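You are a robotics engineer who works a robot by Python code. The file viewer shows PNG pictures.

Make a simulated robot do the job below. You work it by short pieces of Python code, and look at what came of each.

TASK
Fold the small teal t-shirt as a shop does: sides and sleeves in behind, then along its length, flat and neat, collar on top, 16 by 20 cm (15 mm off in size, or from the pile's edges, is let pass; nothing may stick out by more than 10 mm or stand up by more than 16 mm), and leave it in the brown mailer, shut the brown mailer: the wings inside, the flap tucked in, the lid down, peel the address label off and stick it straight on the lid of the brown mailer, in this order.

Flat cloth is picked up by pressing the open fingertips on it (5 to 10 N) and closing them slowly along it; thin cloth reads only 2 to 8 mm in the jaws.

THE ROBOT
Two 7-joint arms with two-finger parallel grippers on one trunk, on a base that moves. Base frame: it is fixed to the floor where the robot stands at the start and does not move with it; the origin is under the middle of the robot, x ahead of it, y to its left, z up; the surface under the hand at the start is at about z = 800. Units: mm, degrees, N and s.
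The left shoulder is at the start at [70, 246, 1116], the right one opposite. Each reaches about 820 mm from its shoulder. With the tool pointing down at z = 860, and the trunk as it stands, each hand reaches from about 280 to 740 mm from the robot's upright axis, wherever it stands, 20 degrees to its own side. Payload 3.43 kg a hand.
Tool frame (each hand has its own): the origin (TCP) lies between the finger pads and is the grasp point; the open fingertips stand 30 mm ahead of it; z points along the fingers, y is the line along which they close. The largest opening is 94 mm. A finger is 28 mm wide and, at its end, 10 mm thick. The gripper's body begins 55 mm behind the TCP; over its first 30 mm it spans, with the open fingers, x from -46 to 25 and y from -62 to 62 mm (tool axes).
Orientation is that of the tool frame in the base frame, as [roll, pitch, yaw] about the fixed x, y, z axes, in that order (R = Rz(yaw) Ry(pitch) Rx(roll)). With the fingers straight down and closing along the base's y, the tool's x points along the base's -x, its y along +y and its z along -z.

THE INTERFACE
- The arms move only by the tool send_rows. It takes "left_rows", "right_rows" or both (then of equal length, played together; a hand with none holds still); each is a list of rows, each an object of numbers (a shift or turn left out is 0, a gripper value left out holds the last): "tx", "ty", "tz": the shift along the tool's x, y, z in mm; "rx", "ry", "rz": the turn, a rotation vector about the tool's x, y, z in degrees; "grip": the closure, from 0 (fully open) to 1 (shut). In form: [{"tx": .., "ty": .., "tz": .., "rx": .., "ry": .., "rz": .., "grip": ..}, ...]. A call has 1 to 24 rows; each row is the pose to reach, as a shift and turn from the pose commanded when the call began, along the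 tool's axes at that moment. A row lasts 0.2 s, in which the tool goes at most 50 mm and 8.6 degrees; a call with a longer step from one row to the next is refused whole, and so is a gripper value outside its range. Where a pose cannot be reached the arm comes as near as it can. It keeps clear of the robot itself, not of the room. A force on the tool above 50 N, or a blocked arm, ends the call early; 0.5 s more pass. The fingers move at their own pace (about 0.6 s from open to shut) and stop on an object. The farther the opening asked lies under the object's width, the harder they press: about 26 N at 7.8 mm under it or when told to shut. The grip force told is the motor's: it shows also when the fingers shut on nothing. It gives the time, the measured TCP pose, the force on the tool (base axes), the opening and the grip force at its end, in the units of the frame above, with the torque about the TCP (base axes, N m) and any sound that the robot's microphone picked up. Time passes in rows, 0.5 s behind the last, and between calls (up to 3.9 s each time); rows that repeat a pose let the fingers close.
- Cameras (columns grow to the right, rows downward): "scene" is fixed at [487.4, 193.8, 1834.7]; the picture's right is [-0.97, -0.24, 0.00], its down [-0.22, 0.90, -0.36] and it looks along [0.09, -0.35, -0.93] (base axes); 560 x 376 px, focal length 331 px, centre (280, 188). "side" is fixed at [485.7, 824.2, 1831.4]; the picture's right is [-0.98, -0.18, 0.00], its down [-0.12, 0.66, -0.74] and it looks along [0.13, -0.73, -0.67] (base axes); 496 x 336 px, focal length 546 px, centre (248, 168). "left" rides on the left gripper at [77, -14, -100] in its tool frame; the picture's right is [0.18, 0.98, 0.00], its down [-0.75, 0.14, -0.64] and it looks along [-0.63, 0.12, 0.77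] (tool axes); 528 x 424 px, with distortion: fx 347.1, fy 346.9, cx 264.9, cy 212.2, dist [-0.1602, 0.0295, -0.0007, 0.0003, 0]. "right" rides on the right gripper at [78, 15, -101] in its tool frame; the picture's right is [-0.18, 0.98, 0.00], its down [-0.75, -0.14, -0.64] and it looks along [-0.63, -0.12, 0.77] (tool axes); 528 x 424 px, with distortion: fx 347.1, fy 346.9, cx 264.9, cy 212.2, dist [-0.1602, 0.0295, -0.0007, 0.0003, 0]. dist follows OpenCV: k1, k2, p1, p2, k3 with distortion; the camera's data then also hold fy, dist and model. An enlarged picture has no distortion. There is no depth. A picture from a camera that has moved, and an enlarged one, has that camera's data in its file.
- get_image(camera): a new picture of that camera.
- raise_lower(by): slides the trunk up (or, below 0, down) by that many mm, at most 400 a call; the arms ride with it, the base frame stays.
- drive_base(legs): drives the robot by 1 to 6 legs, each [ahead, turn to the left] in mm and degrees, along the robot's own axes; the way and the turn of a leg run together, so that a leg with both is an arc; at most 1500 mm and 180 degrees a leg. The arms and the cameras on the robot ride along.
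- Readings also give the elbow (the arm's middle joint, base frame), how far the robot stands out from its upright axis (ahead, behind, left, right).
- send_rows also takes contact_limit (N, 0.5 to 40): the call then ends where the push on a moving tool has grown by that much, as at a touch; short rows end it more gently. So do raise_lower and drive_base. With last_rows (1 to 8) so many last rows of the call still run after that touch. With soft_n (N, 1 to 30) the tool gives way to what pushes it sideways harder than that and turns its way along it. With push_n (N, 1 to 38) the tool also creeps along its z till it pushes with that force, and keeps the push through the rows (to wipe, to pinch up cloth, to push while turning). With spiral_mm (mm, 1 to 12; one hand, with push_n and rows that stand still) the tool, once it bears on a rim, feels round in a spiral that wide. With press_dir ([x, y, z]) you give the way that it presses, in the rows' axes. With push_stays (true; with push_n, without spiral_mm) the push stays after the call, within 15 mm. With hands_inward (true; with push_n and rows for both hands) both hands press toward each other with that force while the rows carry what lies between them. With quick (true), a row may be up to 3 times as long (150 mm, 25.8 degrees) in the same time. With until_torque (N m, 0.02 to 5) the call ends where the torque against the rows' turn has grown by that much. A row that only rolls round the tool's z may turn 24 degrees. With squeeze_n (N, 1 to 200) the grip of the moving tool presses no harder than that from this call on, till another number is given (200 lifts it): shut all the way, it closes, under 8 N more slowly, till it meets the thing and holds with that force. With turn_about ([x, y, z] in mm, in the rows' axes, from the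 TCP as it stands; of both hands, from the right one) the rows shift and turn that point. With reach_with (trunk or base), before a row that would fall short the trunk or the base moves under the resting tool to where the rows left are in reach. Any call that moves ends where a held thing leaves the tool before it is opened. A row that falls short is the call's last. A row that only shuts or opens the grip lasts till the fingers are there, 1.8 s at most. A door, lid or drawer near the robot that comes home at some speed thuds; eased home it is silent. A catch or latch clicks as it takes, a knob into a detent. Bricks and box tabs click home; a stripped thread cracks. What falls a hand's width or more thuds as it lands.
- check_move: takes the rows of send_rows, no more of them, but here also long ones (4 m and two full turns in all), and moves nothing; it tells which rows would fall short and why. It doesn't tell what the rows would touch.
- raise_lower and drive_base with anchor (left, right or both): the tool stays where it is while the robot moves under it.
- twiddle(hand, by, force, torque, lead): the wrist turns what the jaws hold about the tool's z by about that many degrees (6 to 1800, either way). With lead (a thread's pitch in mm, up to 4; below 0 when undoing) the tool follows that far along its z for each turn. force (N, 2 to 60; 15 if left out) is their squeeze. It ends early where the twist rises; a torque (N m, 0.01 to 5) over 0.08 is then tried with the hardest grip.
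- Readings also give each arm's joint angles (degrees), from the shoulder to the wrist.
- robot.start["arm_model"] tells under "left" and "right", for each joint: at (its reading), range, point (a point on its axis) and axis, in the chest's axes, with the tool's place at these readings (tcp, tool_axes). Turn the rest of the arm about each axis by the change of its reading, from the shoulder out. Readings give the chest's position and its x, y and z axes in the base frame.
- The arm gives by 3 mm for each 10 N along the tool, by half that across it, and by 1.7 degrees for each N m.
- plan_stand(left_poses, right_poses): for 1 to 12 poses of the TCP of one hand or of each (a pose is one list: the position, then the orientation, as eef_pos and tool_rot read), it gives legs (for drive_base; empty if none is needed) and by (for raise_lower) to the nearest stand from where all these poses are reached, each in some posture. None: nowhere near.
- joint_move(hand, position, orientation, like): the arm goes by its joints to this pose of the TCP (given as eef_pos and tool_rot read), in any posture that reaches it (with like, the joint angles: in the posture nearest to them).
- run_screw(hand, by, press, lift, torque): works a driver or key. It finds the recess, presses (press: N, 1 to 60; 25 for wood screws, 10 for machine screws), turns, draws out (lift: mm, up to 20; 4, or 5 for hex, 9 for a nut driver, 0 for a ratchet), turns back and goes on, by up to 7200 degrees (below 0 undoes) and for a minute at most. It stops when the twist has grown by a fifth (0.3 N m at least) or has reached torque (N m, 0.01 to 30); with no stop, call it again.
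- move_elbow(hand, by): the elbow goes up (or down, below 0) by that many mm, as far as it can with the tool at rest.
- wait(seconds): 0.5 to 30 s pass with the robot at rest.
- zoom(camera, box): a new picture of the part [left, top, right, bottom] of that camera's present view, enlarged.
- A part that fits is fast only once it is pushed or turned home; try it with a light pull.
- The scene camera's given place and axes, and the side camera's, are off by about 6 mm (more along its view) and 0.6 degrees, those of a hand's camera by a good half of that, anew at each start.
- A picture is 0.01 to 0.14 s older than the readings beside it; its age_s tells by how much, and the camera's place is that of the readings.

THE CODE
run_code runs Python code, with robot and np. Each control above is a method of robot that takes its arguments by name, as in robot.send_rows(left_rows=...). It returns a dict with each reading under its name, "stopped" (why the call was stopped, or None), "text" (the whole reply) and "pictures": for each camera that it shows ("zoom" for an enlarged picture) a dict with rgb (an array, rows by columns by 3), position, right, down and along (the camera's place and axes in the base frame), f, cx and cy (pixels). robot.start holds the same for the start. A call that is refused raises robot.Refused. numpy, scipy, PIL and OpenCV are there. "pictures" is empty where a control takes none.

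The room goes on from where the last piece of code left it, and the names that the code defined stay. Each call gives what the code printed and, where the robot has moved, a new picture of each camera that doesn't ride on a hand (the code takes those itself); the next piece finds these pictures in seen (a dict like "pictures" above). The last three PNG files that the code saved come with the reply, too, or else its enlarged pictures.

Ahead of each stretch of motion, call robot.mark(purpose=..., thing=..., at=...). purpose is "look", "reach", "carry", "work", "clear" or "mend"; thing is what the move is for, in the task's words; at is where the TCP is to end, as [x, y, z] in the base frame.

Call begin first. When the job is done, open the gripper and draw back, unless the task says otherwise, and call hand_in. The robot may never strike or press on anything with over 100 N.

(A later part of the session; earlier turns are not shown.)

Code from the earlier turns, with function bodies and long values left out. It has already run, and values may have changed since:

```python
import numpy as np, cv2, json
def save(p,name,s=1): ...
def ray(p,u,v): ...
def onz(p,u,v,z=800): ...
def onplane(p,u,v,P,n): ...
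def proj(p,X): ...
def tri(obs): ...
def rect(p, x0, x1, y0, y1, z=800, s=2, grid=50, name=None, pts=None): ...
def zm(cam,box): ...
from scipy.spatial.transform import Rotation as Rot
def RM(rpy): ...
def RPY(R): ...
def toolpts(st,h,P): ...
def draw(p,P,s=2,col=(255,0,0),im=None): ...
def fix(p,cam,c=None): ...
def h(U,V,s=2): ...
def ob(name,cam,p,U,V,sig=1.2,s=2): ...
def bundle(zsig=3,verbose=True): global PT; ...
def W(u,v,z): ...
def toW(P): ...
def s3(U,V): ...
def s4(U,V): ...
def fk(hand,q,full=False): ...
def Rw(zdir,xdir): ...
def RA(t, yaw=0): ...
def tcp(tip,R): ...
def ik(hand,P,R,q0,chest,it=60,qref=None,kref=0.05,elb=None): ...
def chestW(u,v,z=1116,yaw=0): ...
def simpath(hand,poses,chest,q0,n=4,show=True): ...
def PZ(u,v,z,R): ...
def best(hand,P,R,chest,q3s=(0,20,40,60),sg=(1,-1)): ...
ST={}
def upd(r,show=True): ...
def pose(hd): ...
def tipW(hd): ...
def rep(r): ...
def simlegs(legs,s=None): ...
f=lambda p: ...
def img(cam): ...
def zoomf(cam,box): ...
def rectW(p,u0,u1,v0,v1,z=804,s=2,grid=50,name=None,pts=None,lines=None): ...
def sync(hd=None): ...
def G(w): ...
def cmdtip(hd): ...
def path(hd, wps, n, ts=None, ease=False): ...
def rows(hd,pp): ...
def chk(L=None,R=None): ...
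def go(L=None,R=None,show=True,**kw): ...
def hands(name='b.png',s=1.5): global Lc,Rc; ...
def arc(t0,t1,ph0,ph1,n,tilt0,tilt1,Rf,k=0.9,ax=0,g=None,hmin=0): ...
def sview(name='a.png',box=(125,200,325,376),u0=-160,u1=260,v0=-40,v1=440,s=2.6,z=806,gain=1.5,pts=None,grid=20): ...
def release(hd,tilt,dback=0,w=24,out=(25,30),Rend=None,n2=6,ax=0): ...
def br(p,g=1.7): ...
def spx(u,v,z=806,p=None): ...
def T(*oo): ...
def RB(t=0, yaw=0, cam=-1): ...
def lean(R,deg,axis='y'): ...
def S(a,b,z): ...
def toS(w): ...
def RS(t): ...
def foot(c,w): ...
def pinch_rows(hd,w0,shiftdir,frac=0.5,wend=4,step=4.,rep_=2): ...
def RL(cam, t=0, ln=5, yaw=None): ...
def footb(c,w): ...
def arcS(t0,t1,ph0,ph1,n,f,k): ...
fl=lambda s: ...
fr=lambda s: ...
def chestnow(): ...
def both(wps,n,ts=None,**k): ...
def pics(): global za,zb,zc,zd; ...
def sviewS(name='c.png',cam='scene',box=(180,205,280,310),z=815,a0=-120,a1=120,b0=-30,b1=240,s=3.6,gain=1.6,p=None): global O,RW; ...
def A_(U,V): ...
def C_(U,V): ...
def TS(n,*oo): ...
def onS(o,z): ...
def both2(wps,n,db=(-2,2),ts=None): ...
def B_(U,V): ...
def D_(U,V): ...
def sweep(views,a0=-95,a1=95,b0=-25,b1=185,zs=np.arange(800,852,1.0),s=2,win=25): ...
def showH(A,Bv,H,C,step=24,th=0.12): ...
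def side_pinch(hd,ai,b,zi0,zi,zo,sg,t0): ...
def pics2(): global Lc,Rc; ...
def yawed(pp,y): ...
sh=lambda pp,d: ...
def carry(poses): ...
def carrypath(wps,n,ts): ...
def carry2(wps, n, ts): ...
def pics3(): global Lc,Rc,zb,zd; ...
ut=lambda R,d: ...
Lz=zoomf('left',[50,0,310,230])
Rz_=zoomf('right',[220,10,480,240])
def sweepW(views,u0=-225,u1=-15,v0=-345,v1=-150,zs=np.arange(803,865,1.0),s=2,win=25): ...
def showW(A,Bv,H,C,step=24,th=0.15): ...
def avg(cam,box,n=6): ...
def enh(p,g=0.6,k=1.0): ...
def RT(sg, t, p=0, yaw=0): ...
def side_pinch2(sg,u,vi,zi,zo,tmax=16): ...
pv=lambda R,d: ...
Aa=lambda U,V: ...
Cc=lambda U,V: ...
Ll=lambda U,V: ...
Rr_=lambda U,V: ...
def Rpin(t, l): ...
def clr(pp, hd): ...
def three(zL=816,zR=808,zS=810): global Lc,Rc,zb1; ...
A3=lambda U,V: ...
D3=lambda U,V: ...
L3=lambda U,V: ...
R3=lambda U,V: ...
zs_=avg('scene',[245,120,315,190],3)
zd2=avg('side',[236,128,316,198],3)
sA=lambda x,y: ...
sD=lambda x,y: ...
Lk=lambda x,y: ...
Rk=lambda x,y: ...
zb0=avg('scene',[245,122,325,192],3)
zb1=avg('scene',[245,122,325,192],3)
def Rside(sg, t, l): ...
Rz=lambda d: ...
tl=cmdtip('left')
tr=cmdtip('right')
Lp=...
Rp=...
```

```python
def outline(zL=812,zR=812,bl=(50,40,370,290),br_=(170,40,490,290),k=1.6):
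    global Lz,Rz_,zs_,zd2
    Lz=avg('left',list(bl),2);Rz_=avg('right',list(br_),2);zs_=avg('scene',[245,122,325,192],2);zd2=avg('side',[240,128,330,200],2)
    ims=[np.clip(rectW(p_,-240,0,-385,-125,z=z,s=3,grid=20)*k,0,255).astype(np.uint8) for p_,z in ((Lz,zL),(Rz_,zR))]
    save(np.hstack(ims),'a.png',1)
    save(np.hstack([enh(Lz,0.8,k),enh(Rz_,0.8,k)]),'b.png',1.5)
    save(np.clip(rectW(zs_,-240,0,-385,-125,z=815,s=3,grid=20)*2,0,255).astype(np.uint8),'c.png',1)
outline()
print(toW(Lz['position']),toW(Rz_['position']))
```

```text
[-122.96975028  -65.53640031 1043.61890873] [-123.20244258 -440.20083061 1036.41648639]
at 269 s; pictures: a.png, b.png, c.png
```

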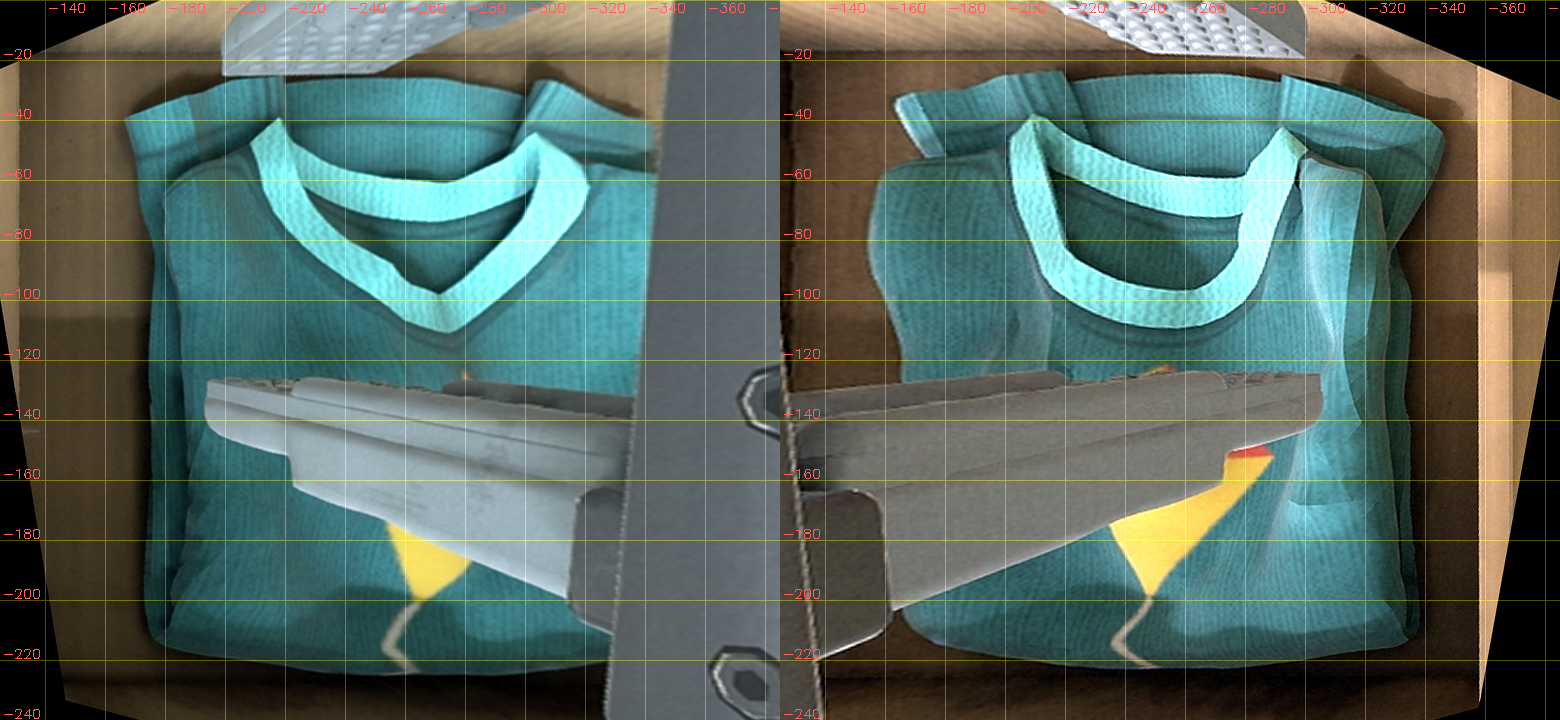

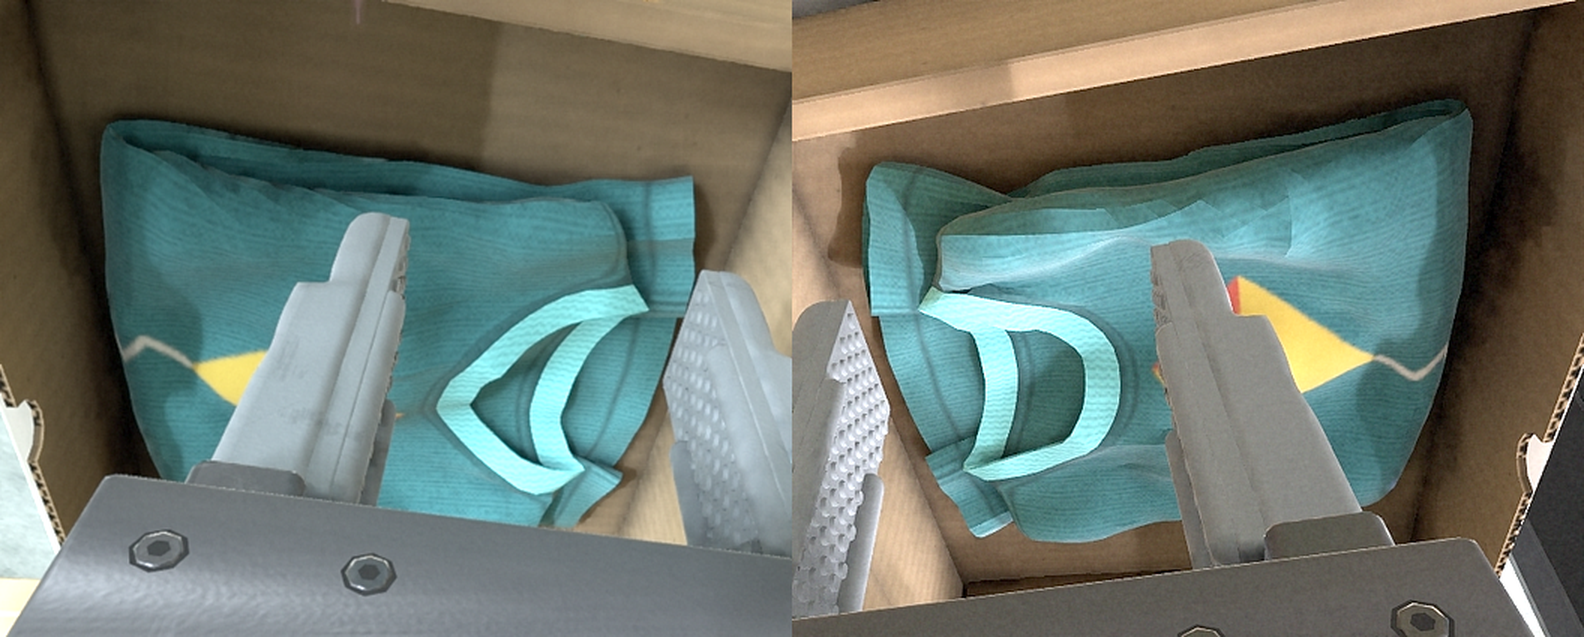

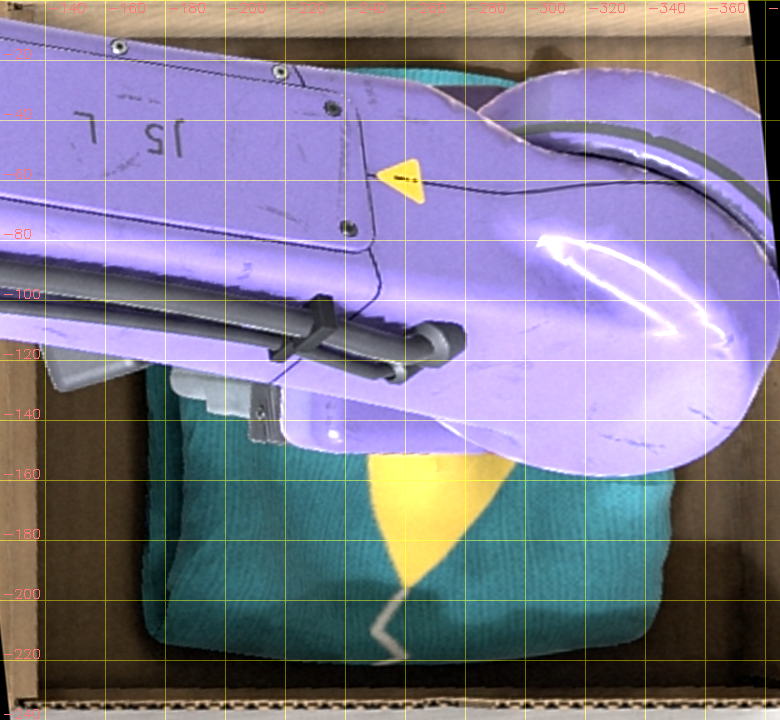

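```python
sync()
Lp=path('left',[((-88,-146,870),Rside(1,2,1),70),((-86,-145,830),Rside(1,2,0),70),((-86,-145,806.5),None,70)],9,ts=[3.3,6.3,9])
Rp=path('right',[((-88,-357,870),Rside(-1,2,0),70),((-86,-364,835),Rside(-1,2,0),70),((-86,-364.3,806),None,70)],9,ts=[3.3,6,9])
print(clr(Rp,'right')[-1],clr(Lp,'left')[-1])
if chk(Lp,Rp):
    robot.mark(purpose='reach',thing='small teal t-shirt: flaring hem corners',at=W(-87,-145,836).tolist())
    r=go(Lp,Rp)
    pics3()
```

```text
(-27, -24, 889, -389, -317) (-27, -24, 889, -192, -120)
every row is in reach
t 271.0 stopped: None base [181.1, 102.7, -21.1] chest z 1166.1
  extra {"left joints allow a turn about the tool's z of": [200.0, -150.0], "right joints allow a turn about the tool's z of": [300.0, -90.0]}
  left tip [ -85.3 -144.7  806.5] z [ 0.04 -0.01 -1.  ] x [-0.    1.   -0.01] F [-0.7  0.3 -0.8] w 69.0 gf 0.0 q [77, -17, 80, 42, -69, -92, 28] elb [-124.  182. 1103.]
  right tip [ -86.  -365.3  805.3] z [ 0.03 -0.01 -1.  ] x [ 0.   -1.    0.01] F [-0.  -0.8  0.4] w 68.5 gf 0.1 q [103, 24, 26, 56, -22, -62, -95] elb [-354. -243. 1200.]
at 271 s; pictures: scene, side, b.png, a.png
```

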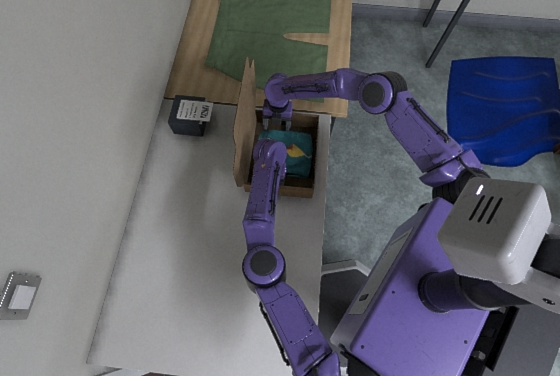

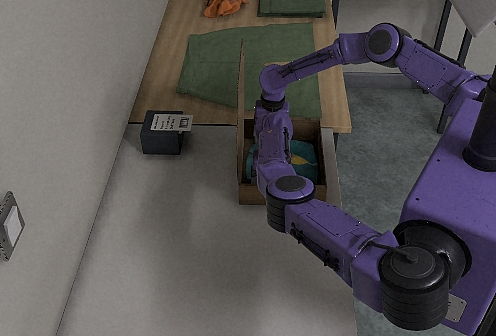

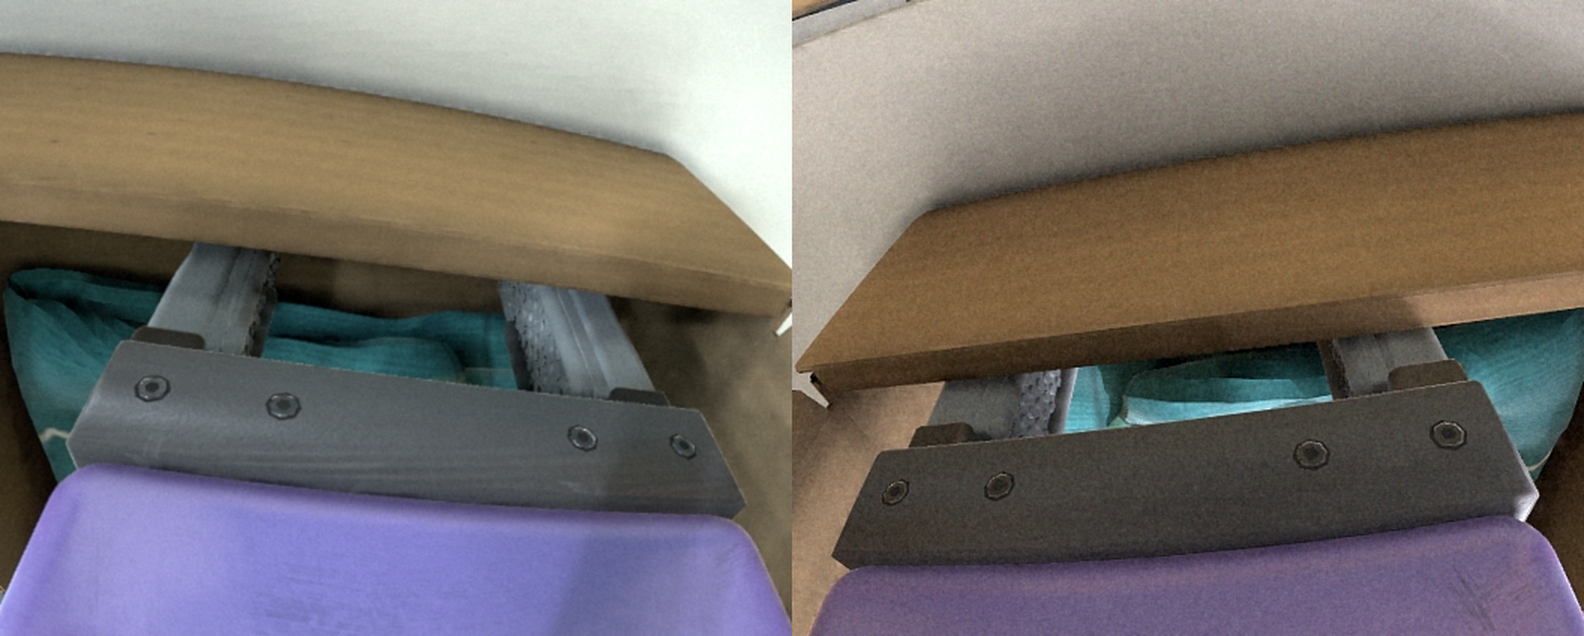

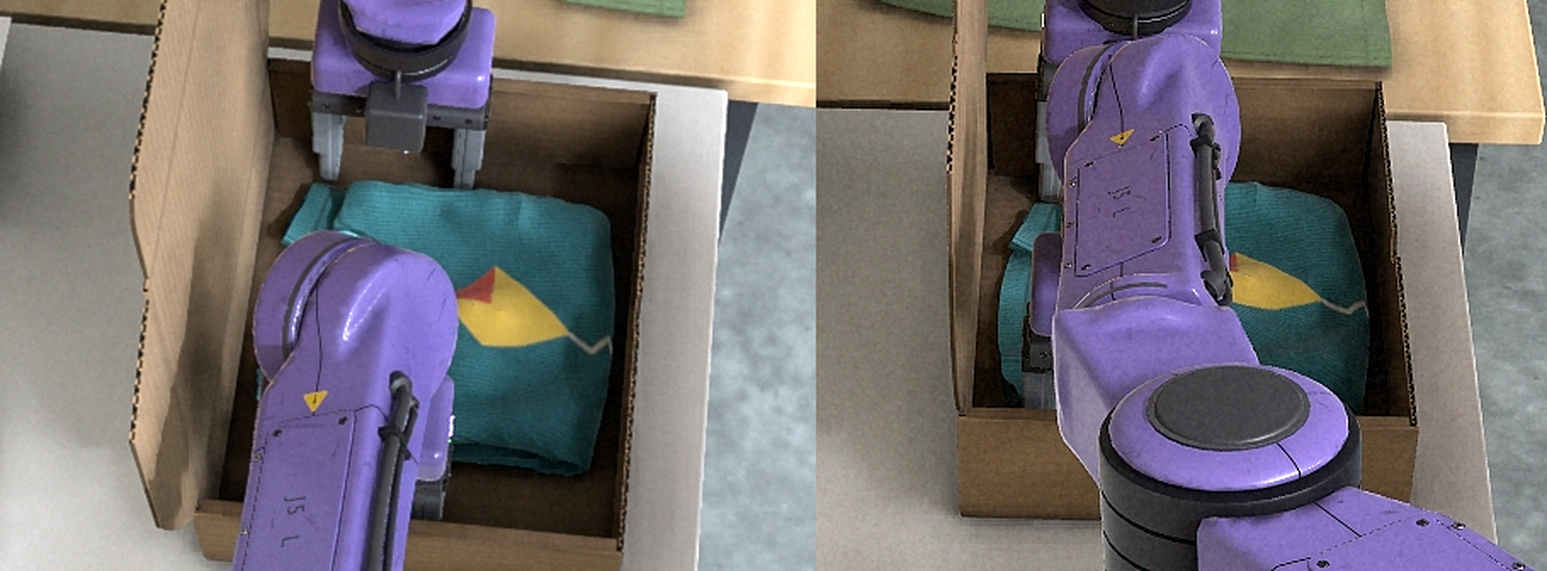

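```python
Lp=path('left',[((-85,-156,806.5),Rz(-2.5)@Rside(1,2,0),70),((-84,-166.5,808),Rz(-5)@Rside(1,2,0),70)],7,ts=[3,7])
Rp=path('right',[((-85,-359,806.5),Rz(2.5)@Rside(-1,2,0),70),((-84,-350,809),Rz(5)@Rside(-1,2,0),70)],7,ts=[3,7])
if chk(Lp,Rp):
    robot.mark(purpose='work',thing='small teal t-shirt: square the hem corners',at=W(-85,-166,838).tolist())
    r=go(Lp,Rp)
    pics3()
```

```text
left hand would fall short: row 5, 6, 7 (row 5: joint 2 at its end (1 is at the shoulder); short by 5.0 mm and 1.0 degrees; the last pose is in reach with the trunk moved by -50.0 mm; with reach_with the robot looks for a place from which the rows are in reach)
at 271 s; pictures: scene, side
```

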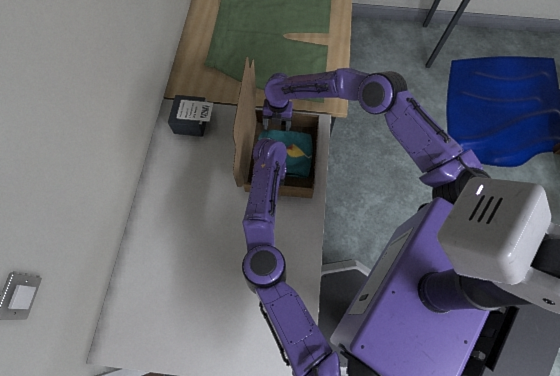

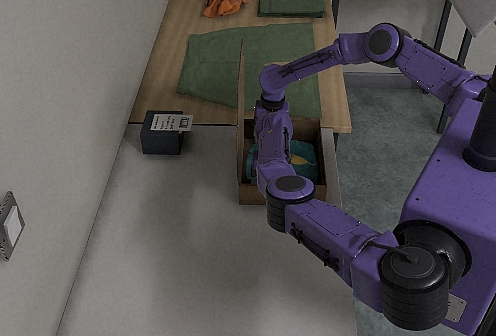

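```python
Lp=path('left',[((-85,-156,807.3),Rz(-2.5)@Rside(1,2,3.5),70),((-84,-166.5,809),Rz(-5)@Rside(1,2,7),70)],7,ts=[3,7])
Rp=path('right',[((-85,-359,806.5),Rz(2.5)@Rside(-1,2,1),70),((-84,-350,809),Rz(5)@Rside(-1,2,3),70)],7,ts=[3,7])
if chk(Lp,Rp):
    robot.mark(purpose='work',thing='small teal t-shirt: square the hem corners',at=W(-85,-163,838).tolist())
    r=go(Lp,Rp)
    pics3()
```

```text
every row is in reach
t 272.9 stopped: None base [181.1, 102.7, -21.1] chest z 1165.7
  extra {"left joints allow a turn about the tool's z of": [190.0, -150.0], "right joints allow a turn about the tool's z of": [300.0, -80.0]}
  left tip [ -82.9 -167.   809.8] z [ 0.03 -0.13 -0.99] x [ 0.08  0.99 -0.13] F [ 0.1 -0.4 -0.5] w 69.0 gf 0.1 q [76, -15, 83, 44, -74, -84, 20] elb [-117.  189. 1098.]
  right tip [ -84.5 -351.1  808.7] z [ 0.03  0.05 -1.  ] x [ 0.09 -0.99 -0.05] F [-0.2 -1.3 -0.5] w 68.5 gf 0.0 q [102, 24, 29, 56, -20, -65, -100] elb [-355. -244. 1198.]
at 273 s; pictures: scene, side, b.png, a.png
```

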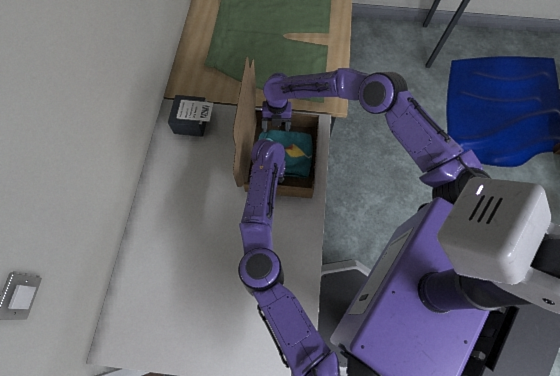

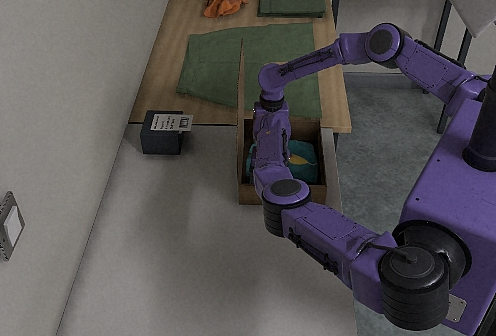

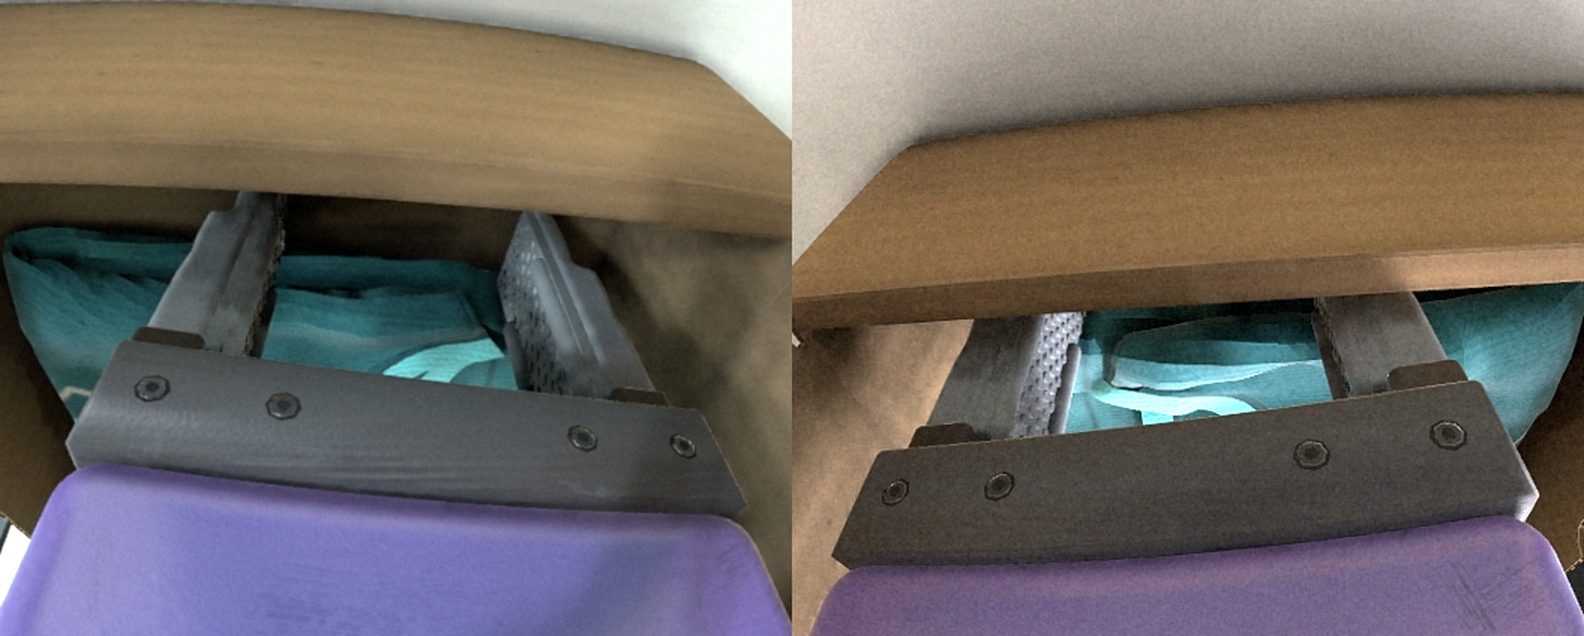

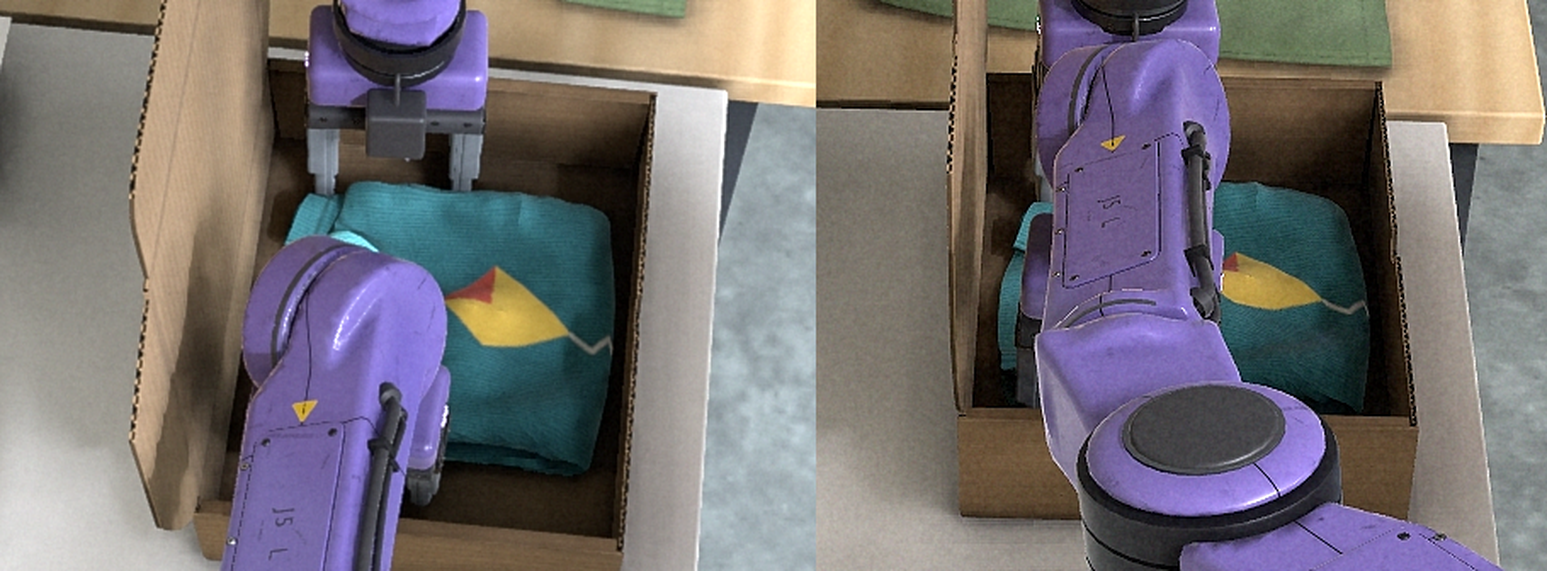

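```python
Lp=path('left',[((-84,-171,813),Rz(-9)@Rside(1,2,9),70),((-84,-172,826),None,70),((-87,-165,860),Rz(-6)@Rside(1,3,7),66),((-100,-152,915),Rside(1,5,4),70)],13,ts=[3,6,9,13])
Rp=path('right',[((-84,-345,813),Rz(10)@Rside(-1,2,4),70),((-84,-343,826),None,70),((-87,-347,860),Rz(6)@Rside(-1,3,4),66),((-100,-354,915),Rside(-1,5,4),70)],13,ts=[3,6,9,13])
print(clr(Rp,'right'),clr(Lp,'left'))
if chk(Lp,Rp):
    r=go(Lp[:6],Rp[:6],show=False)
    robot.mark(purpose='clear',thing='small teal t-shirt',at=W(-103,-150,945).tolist())
    r=go(Lp[6:],Rp[6:])
    outline()
```

```text
[(-22, -20, 891, -387, -304), (-21, -20, 892, -387, -302), (-21, -19, 894, -388, -301), (-21, -19, 897, -387, -300), (-21, -19, 901, -387, -299), (-21, -19, 907, -386, -299), (-22, -21, 915, -386, -300), (-24, -24, 927, -386, -302), (-27, -27, 940, -386, -304), (-30, -31, 952, -386, -307), (-35, -37, 965, -386, -309), (-40, -43, 978, -386, -311), (-46, -49, 992, -387, -314)] [(-21, -18, 888, -205, -122), (-21, -17, 889, -206, -121), (-20, -16, 891, -206, -120), (-20, -16, 894, -207, -120), (-20, -16, 898, -207, -121), (-20, -16, 904, -207, -121), (-21, -19, 913, -207, -122), (-24, -22, 925, -205, -121), (-26, -26, 938, -202, -120), (-30, -30, 951, -200, -121), (-34, -36, 964, -198, -120), (-40, -42, 978, -195, -120), (-46, -49, 992, -192, -119)]
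every row is in reach
t 276.5 stopped: None base [181.1, 102.7, -21.1] chest z 1165.7
  extra {"left joints allow a turn about the tool's z of": [210.0, -140.0], "right joints allow a turn about the tool's z of": [300.0, -90.0]}
  left tip [ -99.4 -151.8  915.4] z [ 0.09 -0.07 -0.99] x [-0.01  1.   -0.07] F [-0.3 -0.6 -0.6] w 69.0 gf 0.1 q [90, -11, 84, 59, -63, -98, 40] elb [ -95.  198. 1163.]
  right tip [-100.1 -354.4  914.2] z [ 0.09  0.06 -0.99] x [ 0.   -1.   -0.06] F [-0.3 -1.1 -0.6] w 69.4 gf 0.0 q [121, 31, 26, 70, -19, -68, -92] elb [-402. -254. 1273.]
at 277 s; pictures: scene, side, a.png, b.png, c.png
```

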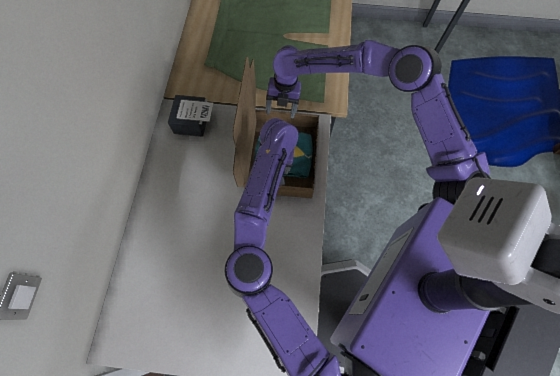

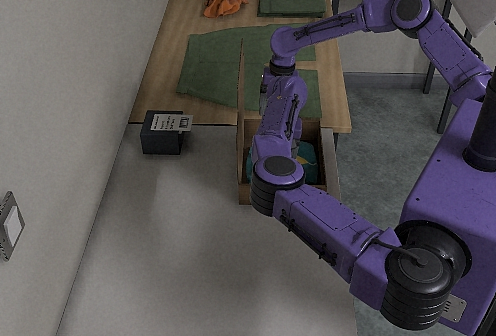

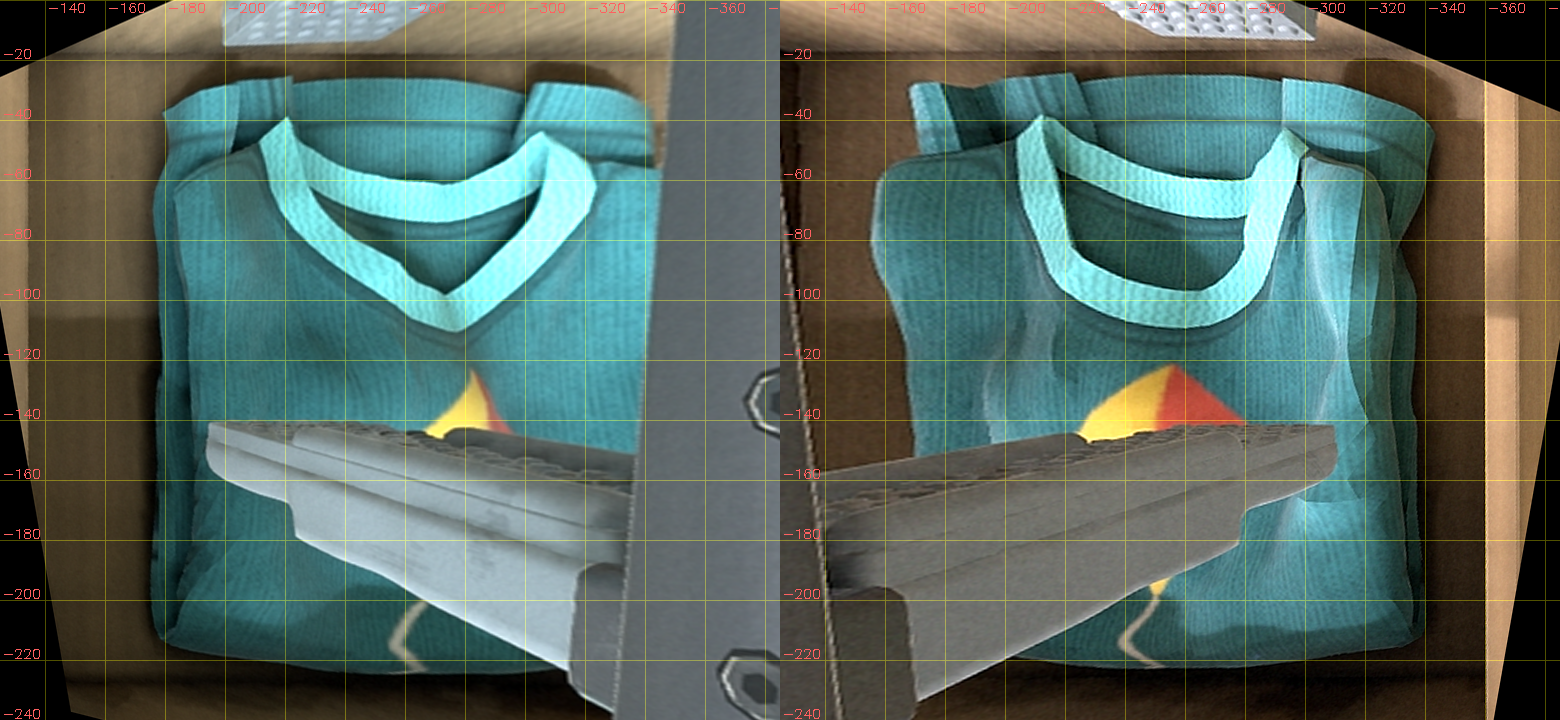

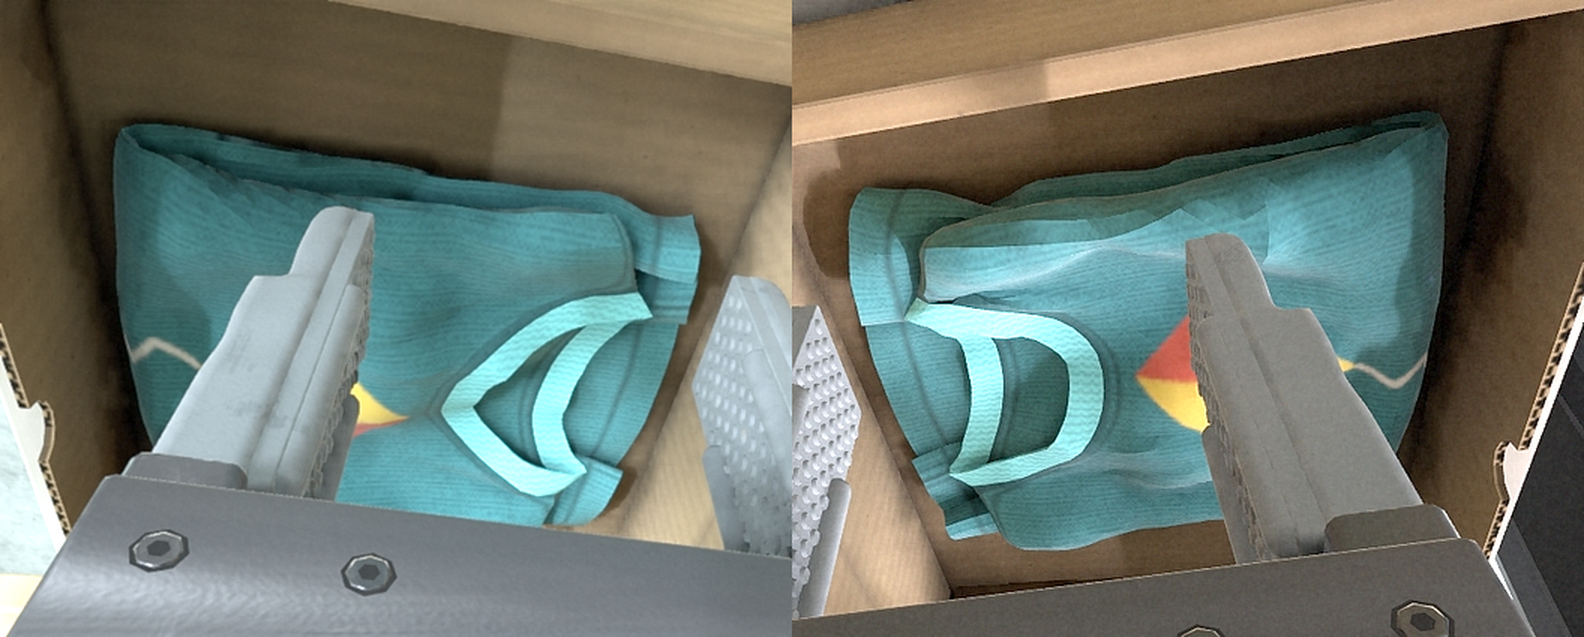

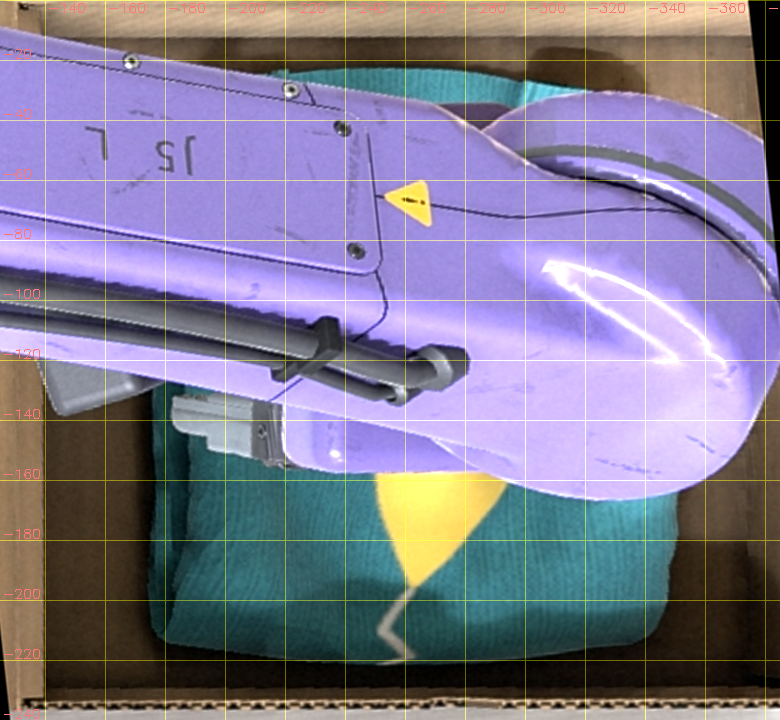

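```python
La=avg('left',[90,80,250,250],3);Lb=avg('left',[210,100,370,260],3);Ra=avg('right',[190,90,350,270],3);Rb=avg('right',[320,70,480,250],3)
hm=sweepW([Lz,Rz_,zs_,zd2],v0=-355,v1=-165,win=22);showW(*hm,step=20,th=0.2)
save(np.vstack([np.hstack([enh(La,0.8,2),enh(Lb,0.8,2)]),np.hstack([enh(Ra,0.8,1.6),enh(Rb,0.8,1.8)])]),'a.png',1.3)
save(np.hstack([enh(zs_,0.8,2.2)[:336],enh(zd2,0.8,2.6)]),'b.png',1.5)
```

```text
v: -170 -180 -190 -200 -210 -220 -230 -240 -250 -260 -270 -280 -290 -300 -310 -320 -330 -340 -350
   -20    .    .    .    .    .   12    6    5    4    4    3    3    3    3   12    .    .    .    .
   -30    .   11   26    .   15    .   27   23   64   57   48   51   43   18   15   15   13    .    .
   -40    .   22   26    .   42    .    .   45    3    3    3    3    7   17    9   18    .   12    .
   -50    .    .    7   22   17   28   10    9   55   63    .    .   17   20   20   18    3    .    .
   -60    .    .   23    .   18    .    .    9    8    8    9   13    .   16   20   24   26   15    .
   -70    .    .    .    .   19   19    .    8    7    4   21   16   57   14   28   14   27   17    .
   -80    .    .    .    .    .   21   12    .    .   10    .    .   23   25   40   33    .    .    .
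   -90    .   28    .    .    .    .   11   28   27    .    .   18   32   23   41   32    .    .    .
  -100    .   27    .    .   24    .   28   29   26   22   18   18   19    .    .   31   23   15    .
  -110    .    .    .    .   29   11    .   55   26   23   22   19    .    .   39   28   23   14    .
  -120    .    .    3   19   19   30   22    .   44   56   24    .    .    .    6   27    .   14    .
  -130   44   25    3    .    .   56    .    .   36   35    .    .   21   19    .   29    .    .    .
  -140   17    .   10    .    .    .   62   46   36   29    .   62    .    .    .   30    .    .    .
  -150   31   27    9    .    .    .    .    .    .    .    .    .    .    .   14   25   21    .    .
  -160   38   25   11    .    .    .    .    .    .    .    .    .    .    .    .    .    .    .    .
  -170   37   24   12    .    .    .    3    .    .    .    .   24   16   29    .   57    .    .    .
  -180   31   12   32   33    .    .    3    .   22    .   25   25    .   30    .   58   38   33    .
  -190    .    9   32   33    .    .   25   21   22   22   24   27    .   32   36    .    .   32    .
  -200   20   21   29   30   30   27   25   20   24   21   25   28   32   29   31   27   33   25    .
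  -210   64   17   28   30   26    .    .    .   22    .    .   24   13   28   28   28   24   23    .
  -220    .   16   18   18   18   17   21   21   18   23   21   23   23   22   15   13   12    .    .
at 277 s; pictures: a.png, b.png
```

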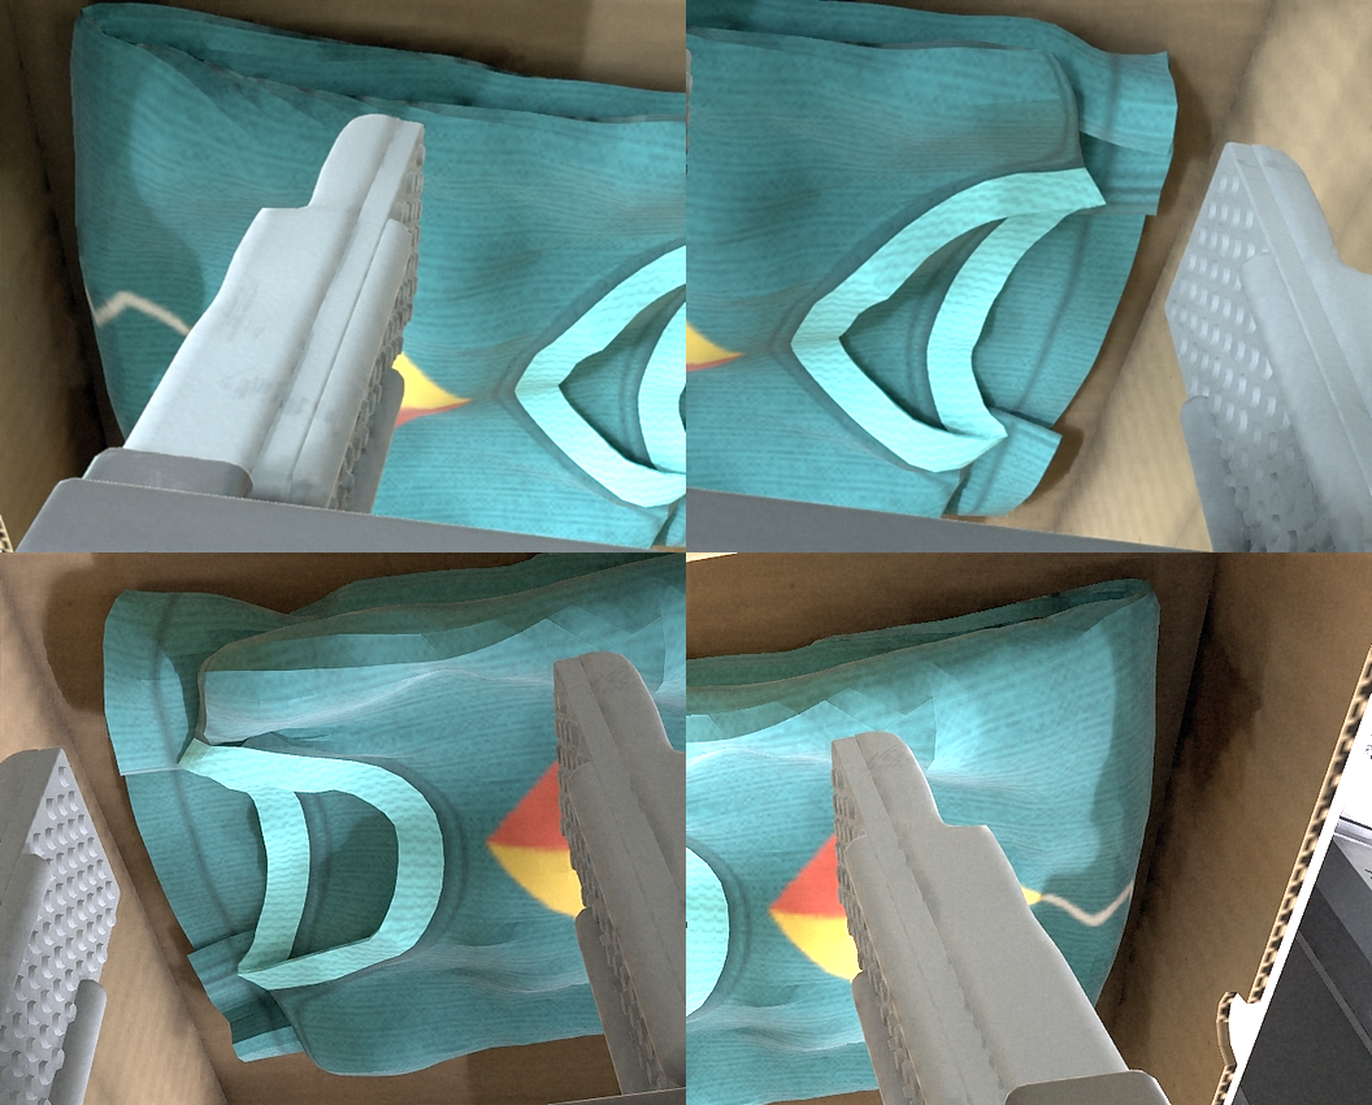

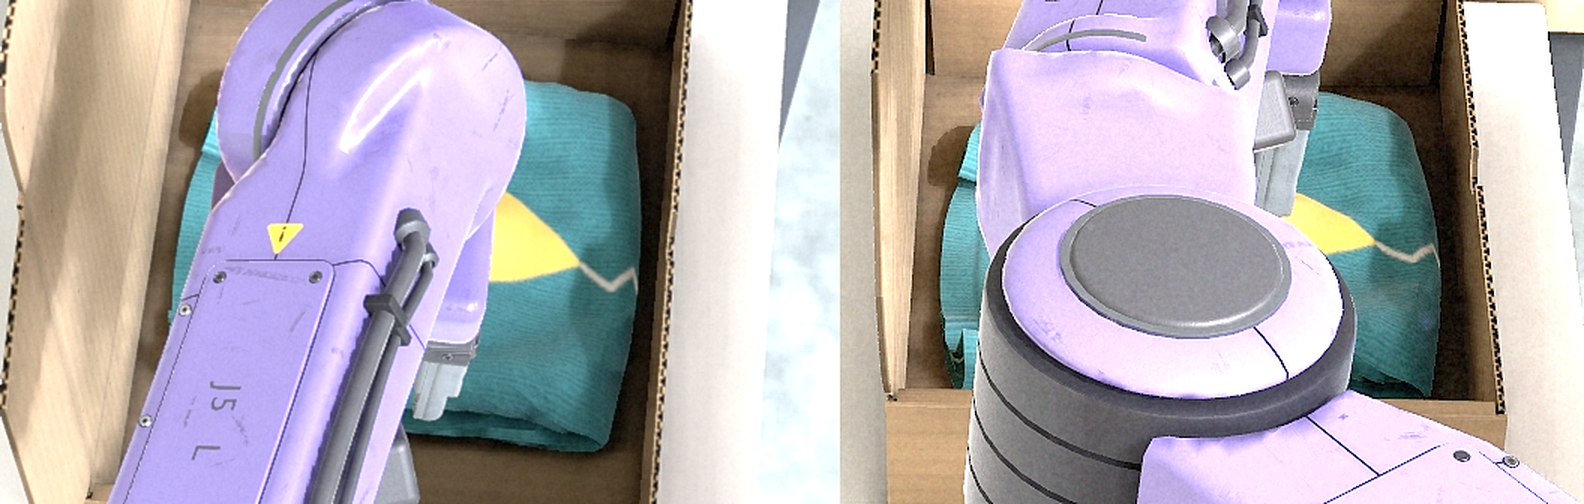

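```python
print(ST['trunk travel left (down, up)'],ST['stands out'])
Sx2=img('scene')
save(np.hstack([rectW(Sx2,-1400,0,-1300,500,z=0,s=0.45,grid=100),rectW(Sx2,-1400,0,-1300,500,z=460,s=0.45,grid=100)]),'a.png',1)
save(br(Sx2,1.5),'b.png',2.5)
```

```text
[-746.0, 94.0] [670.0, 270.0, 310.0, 460.0]
at 277 s; pictures: a.png, b.png
```

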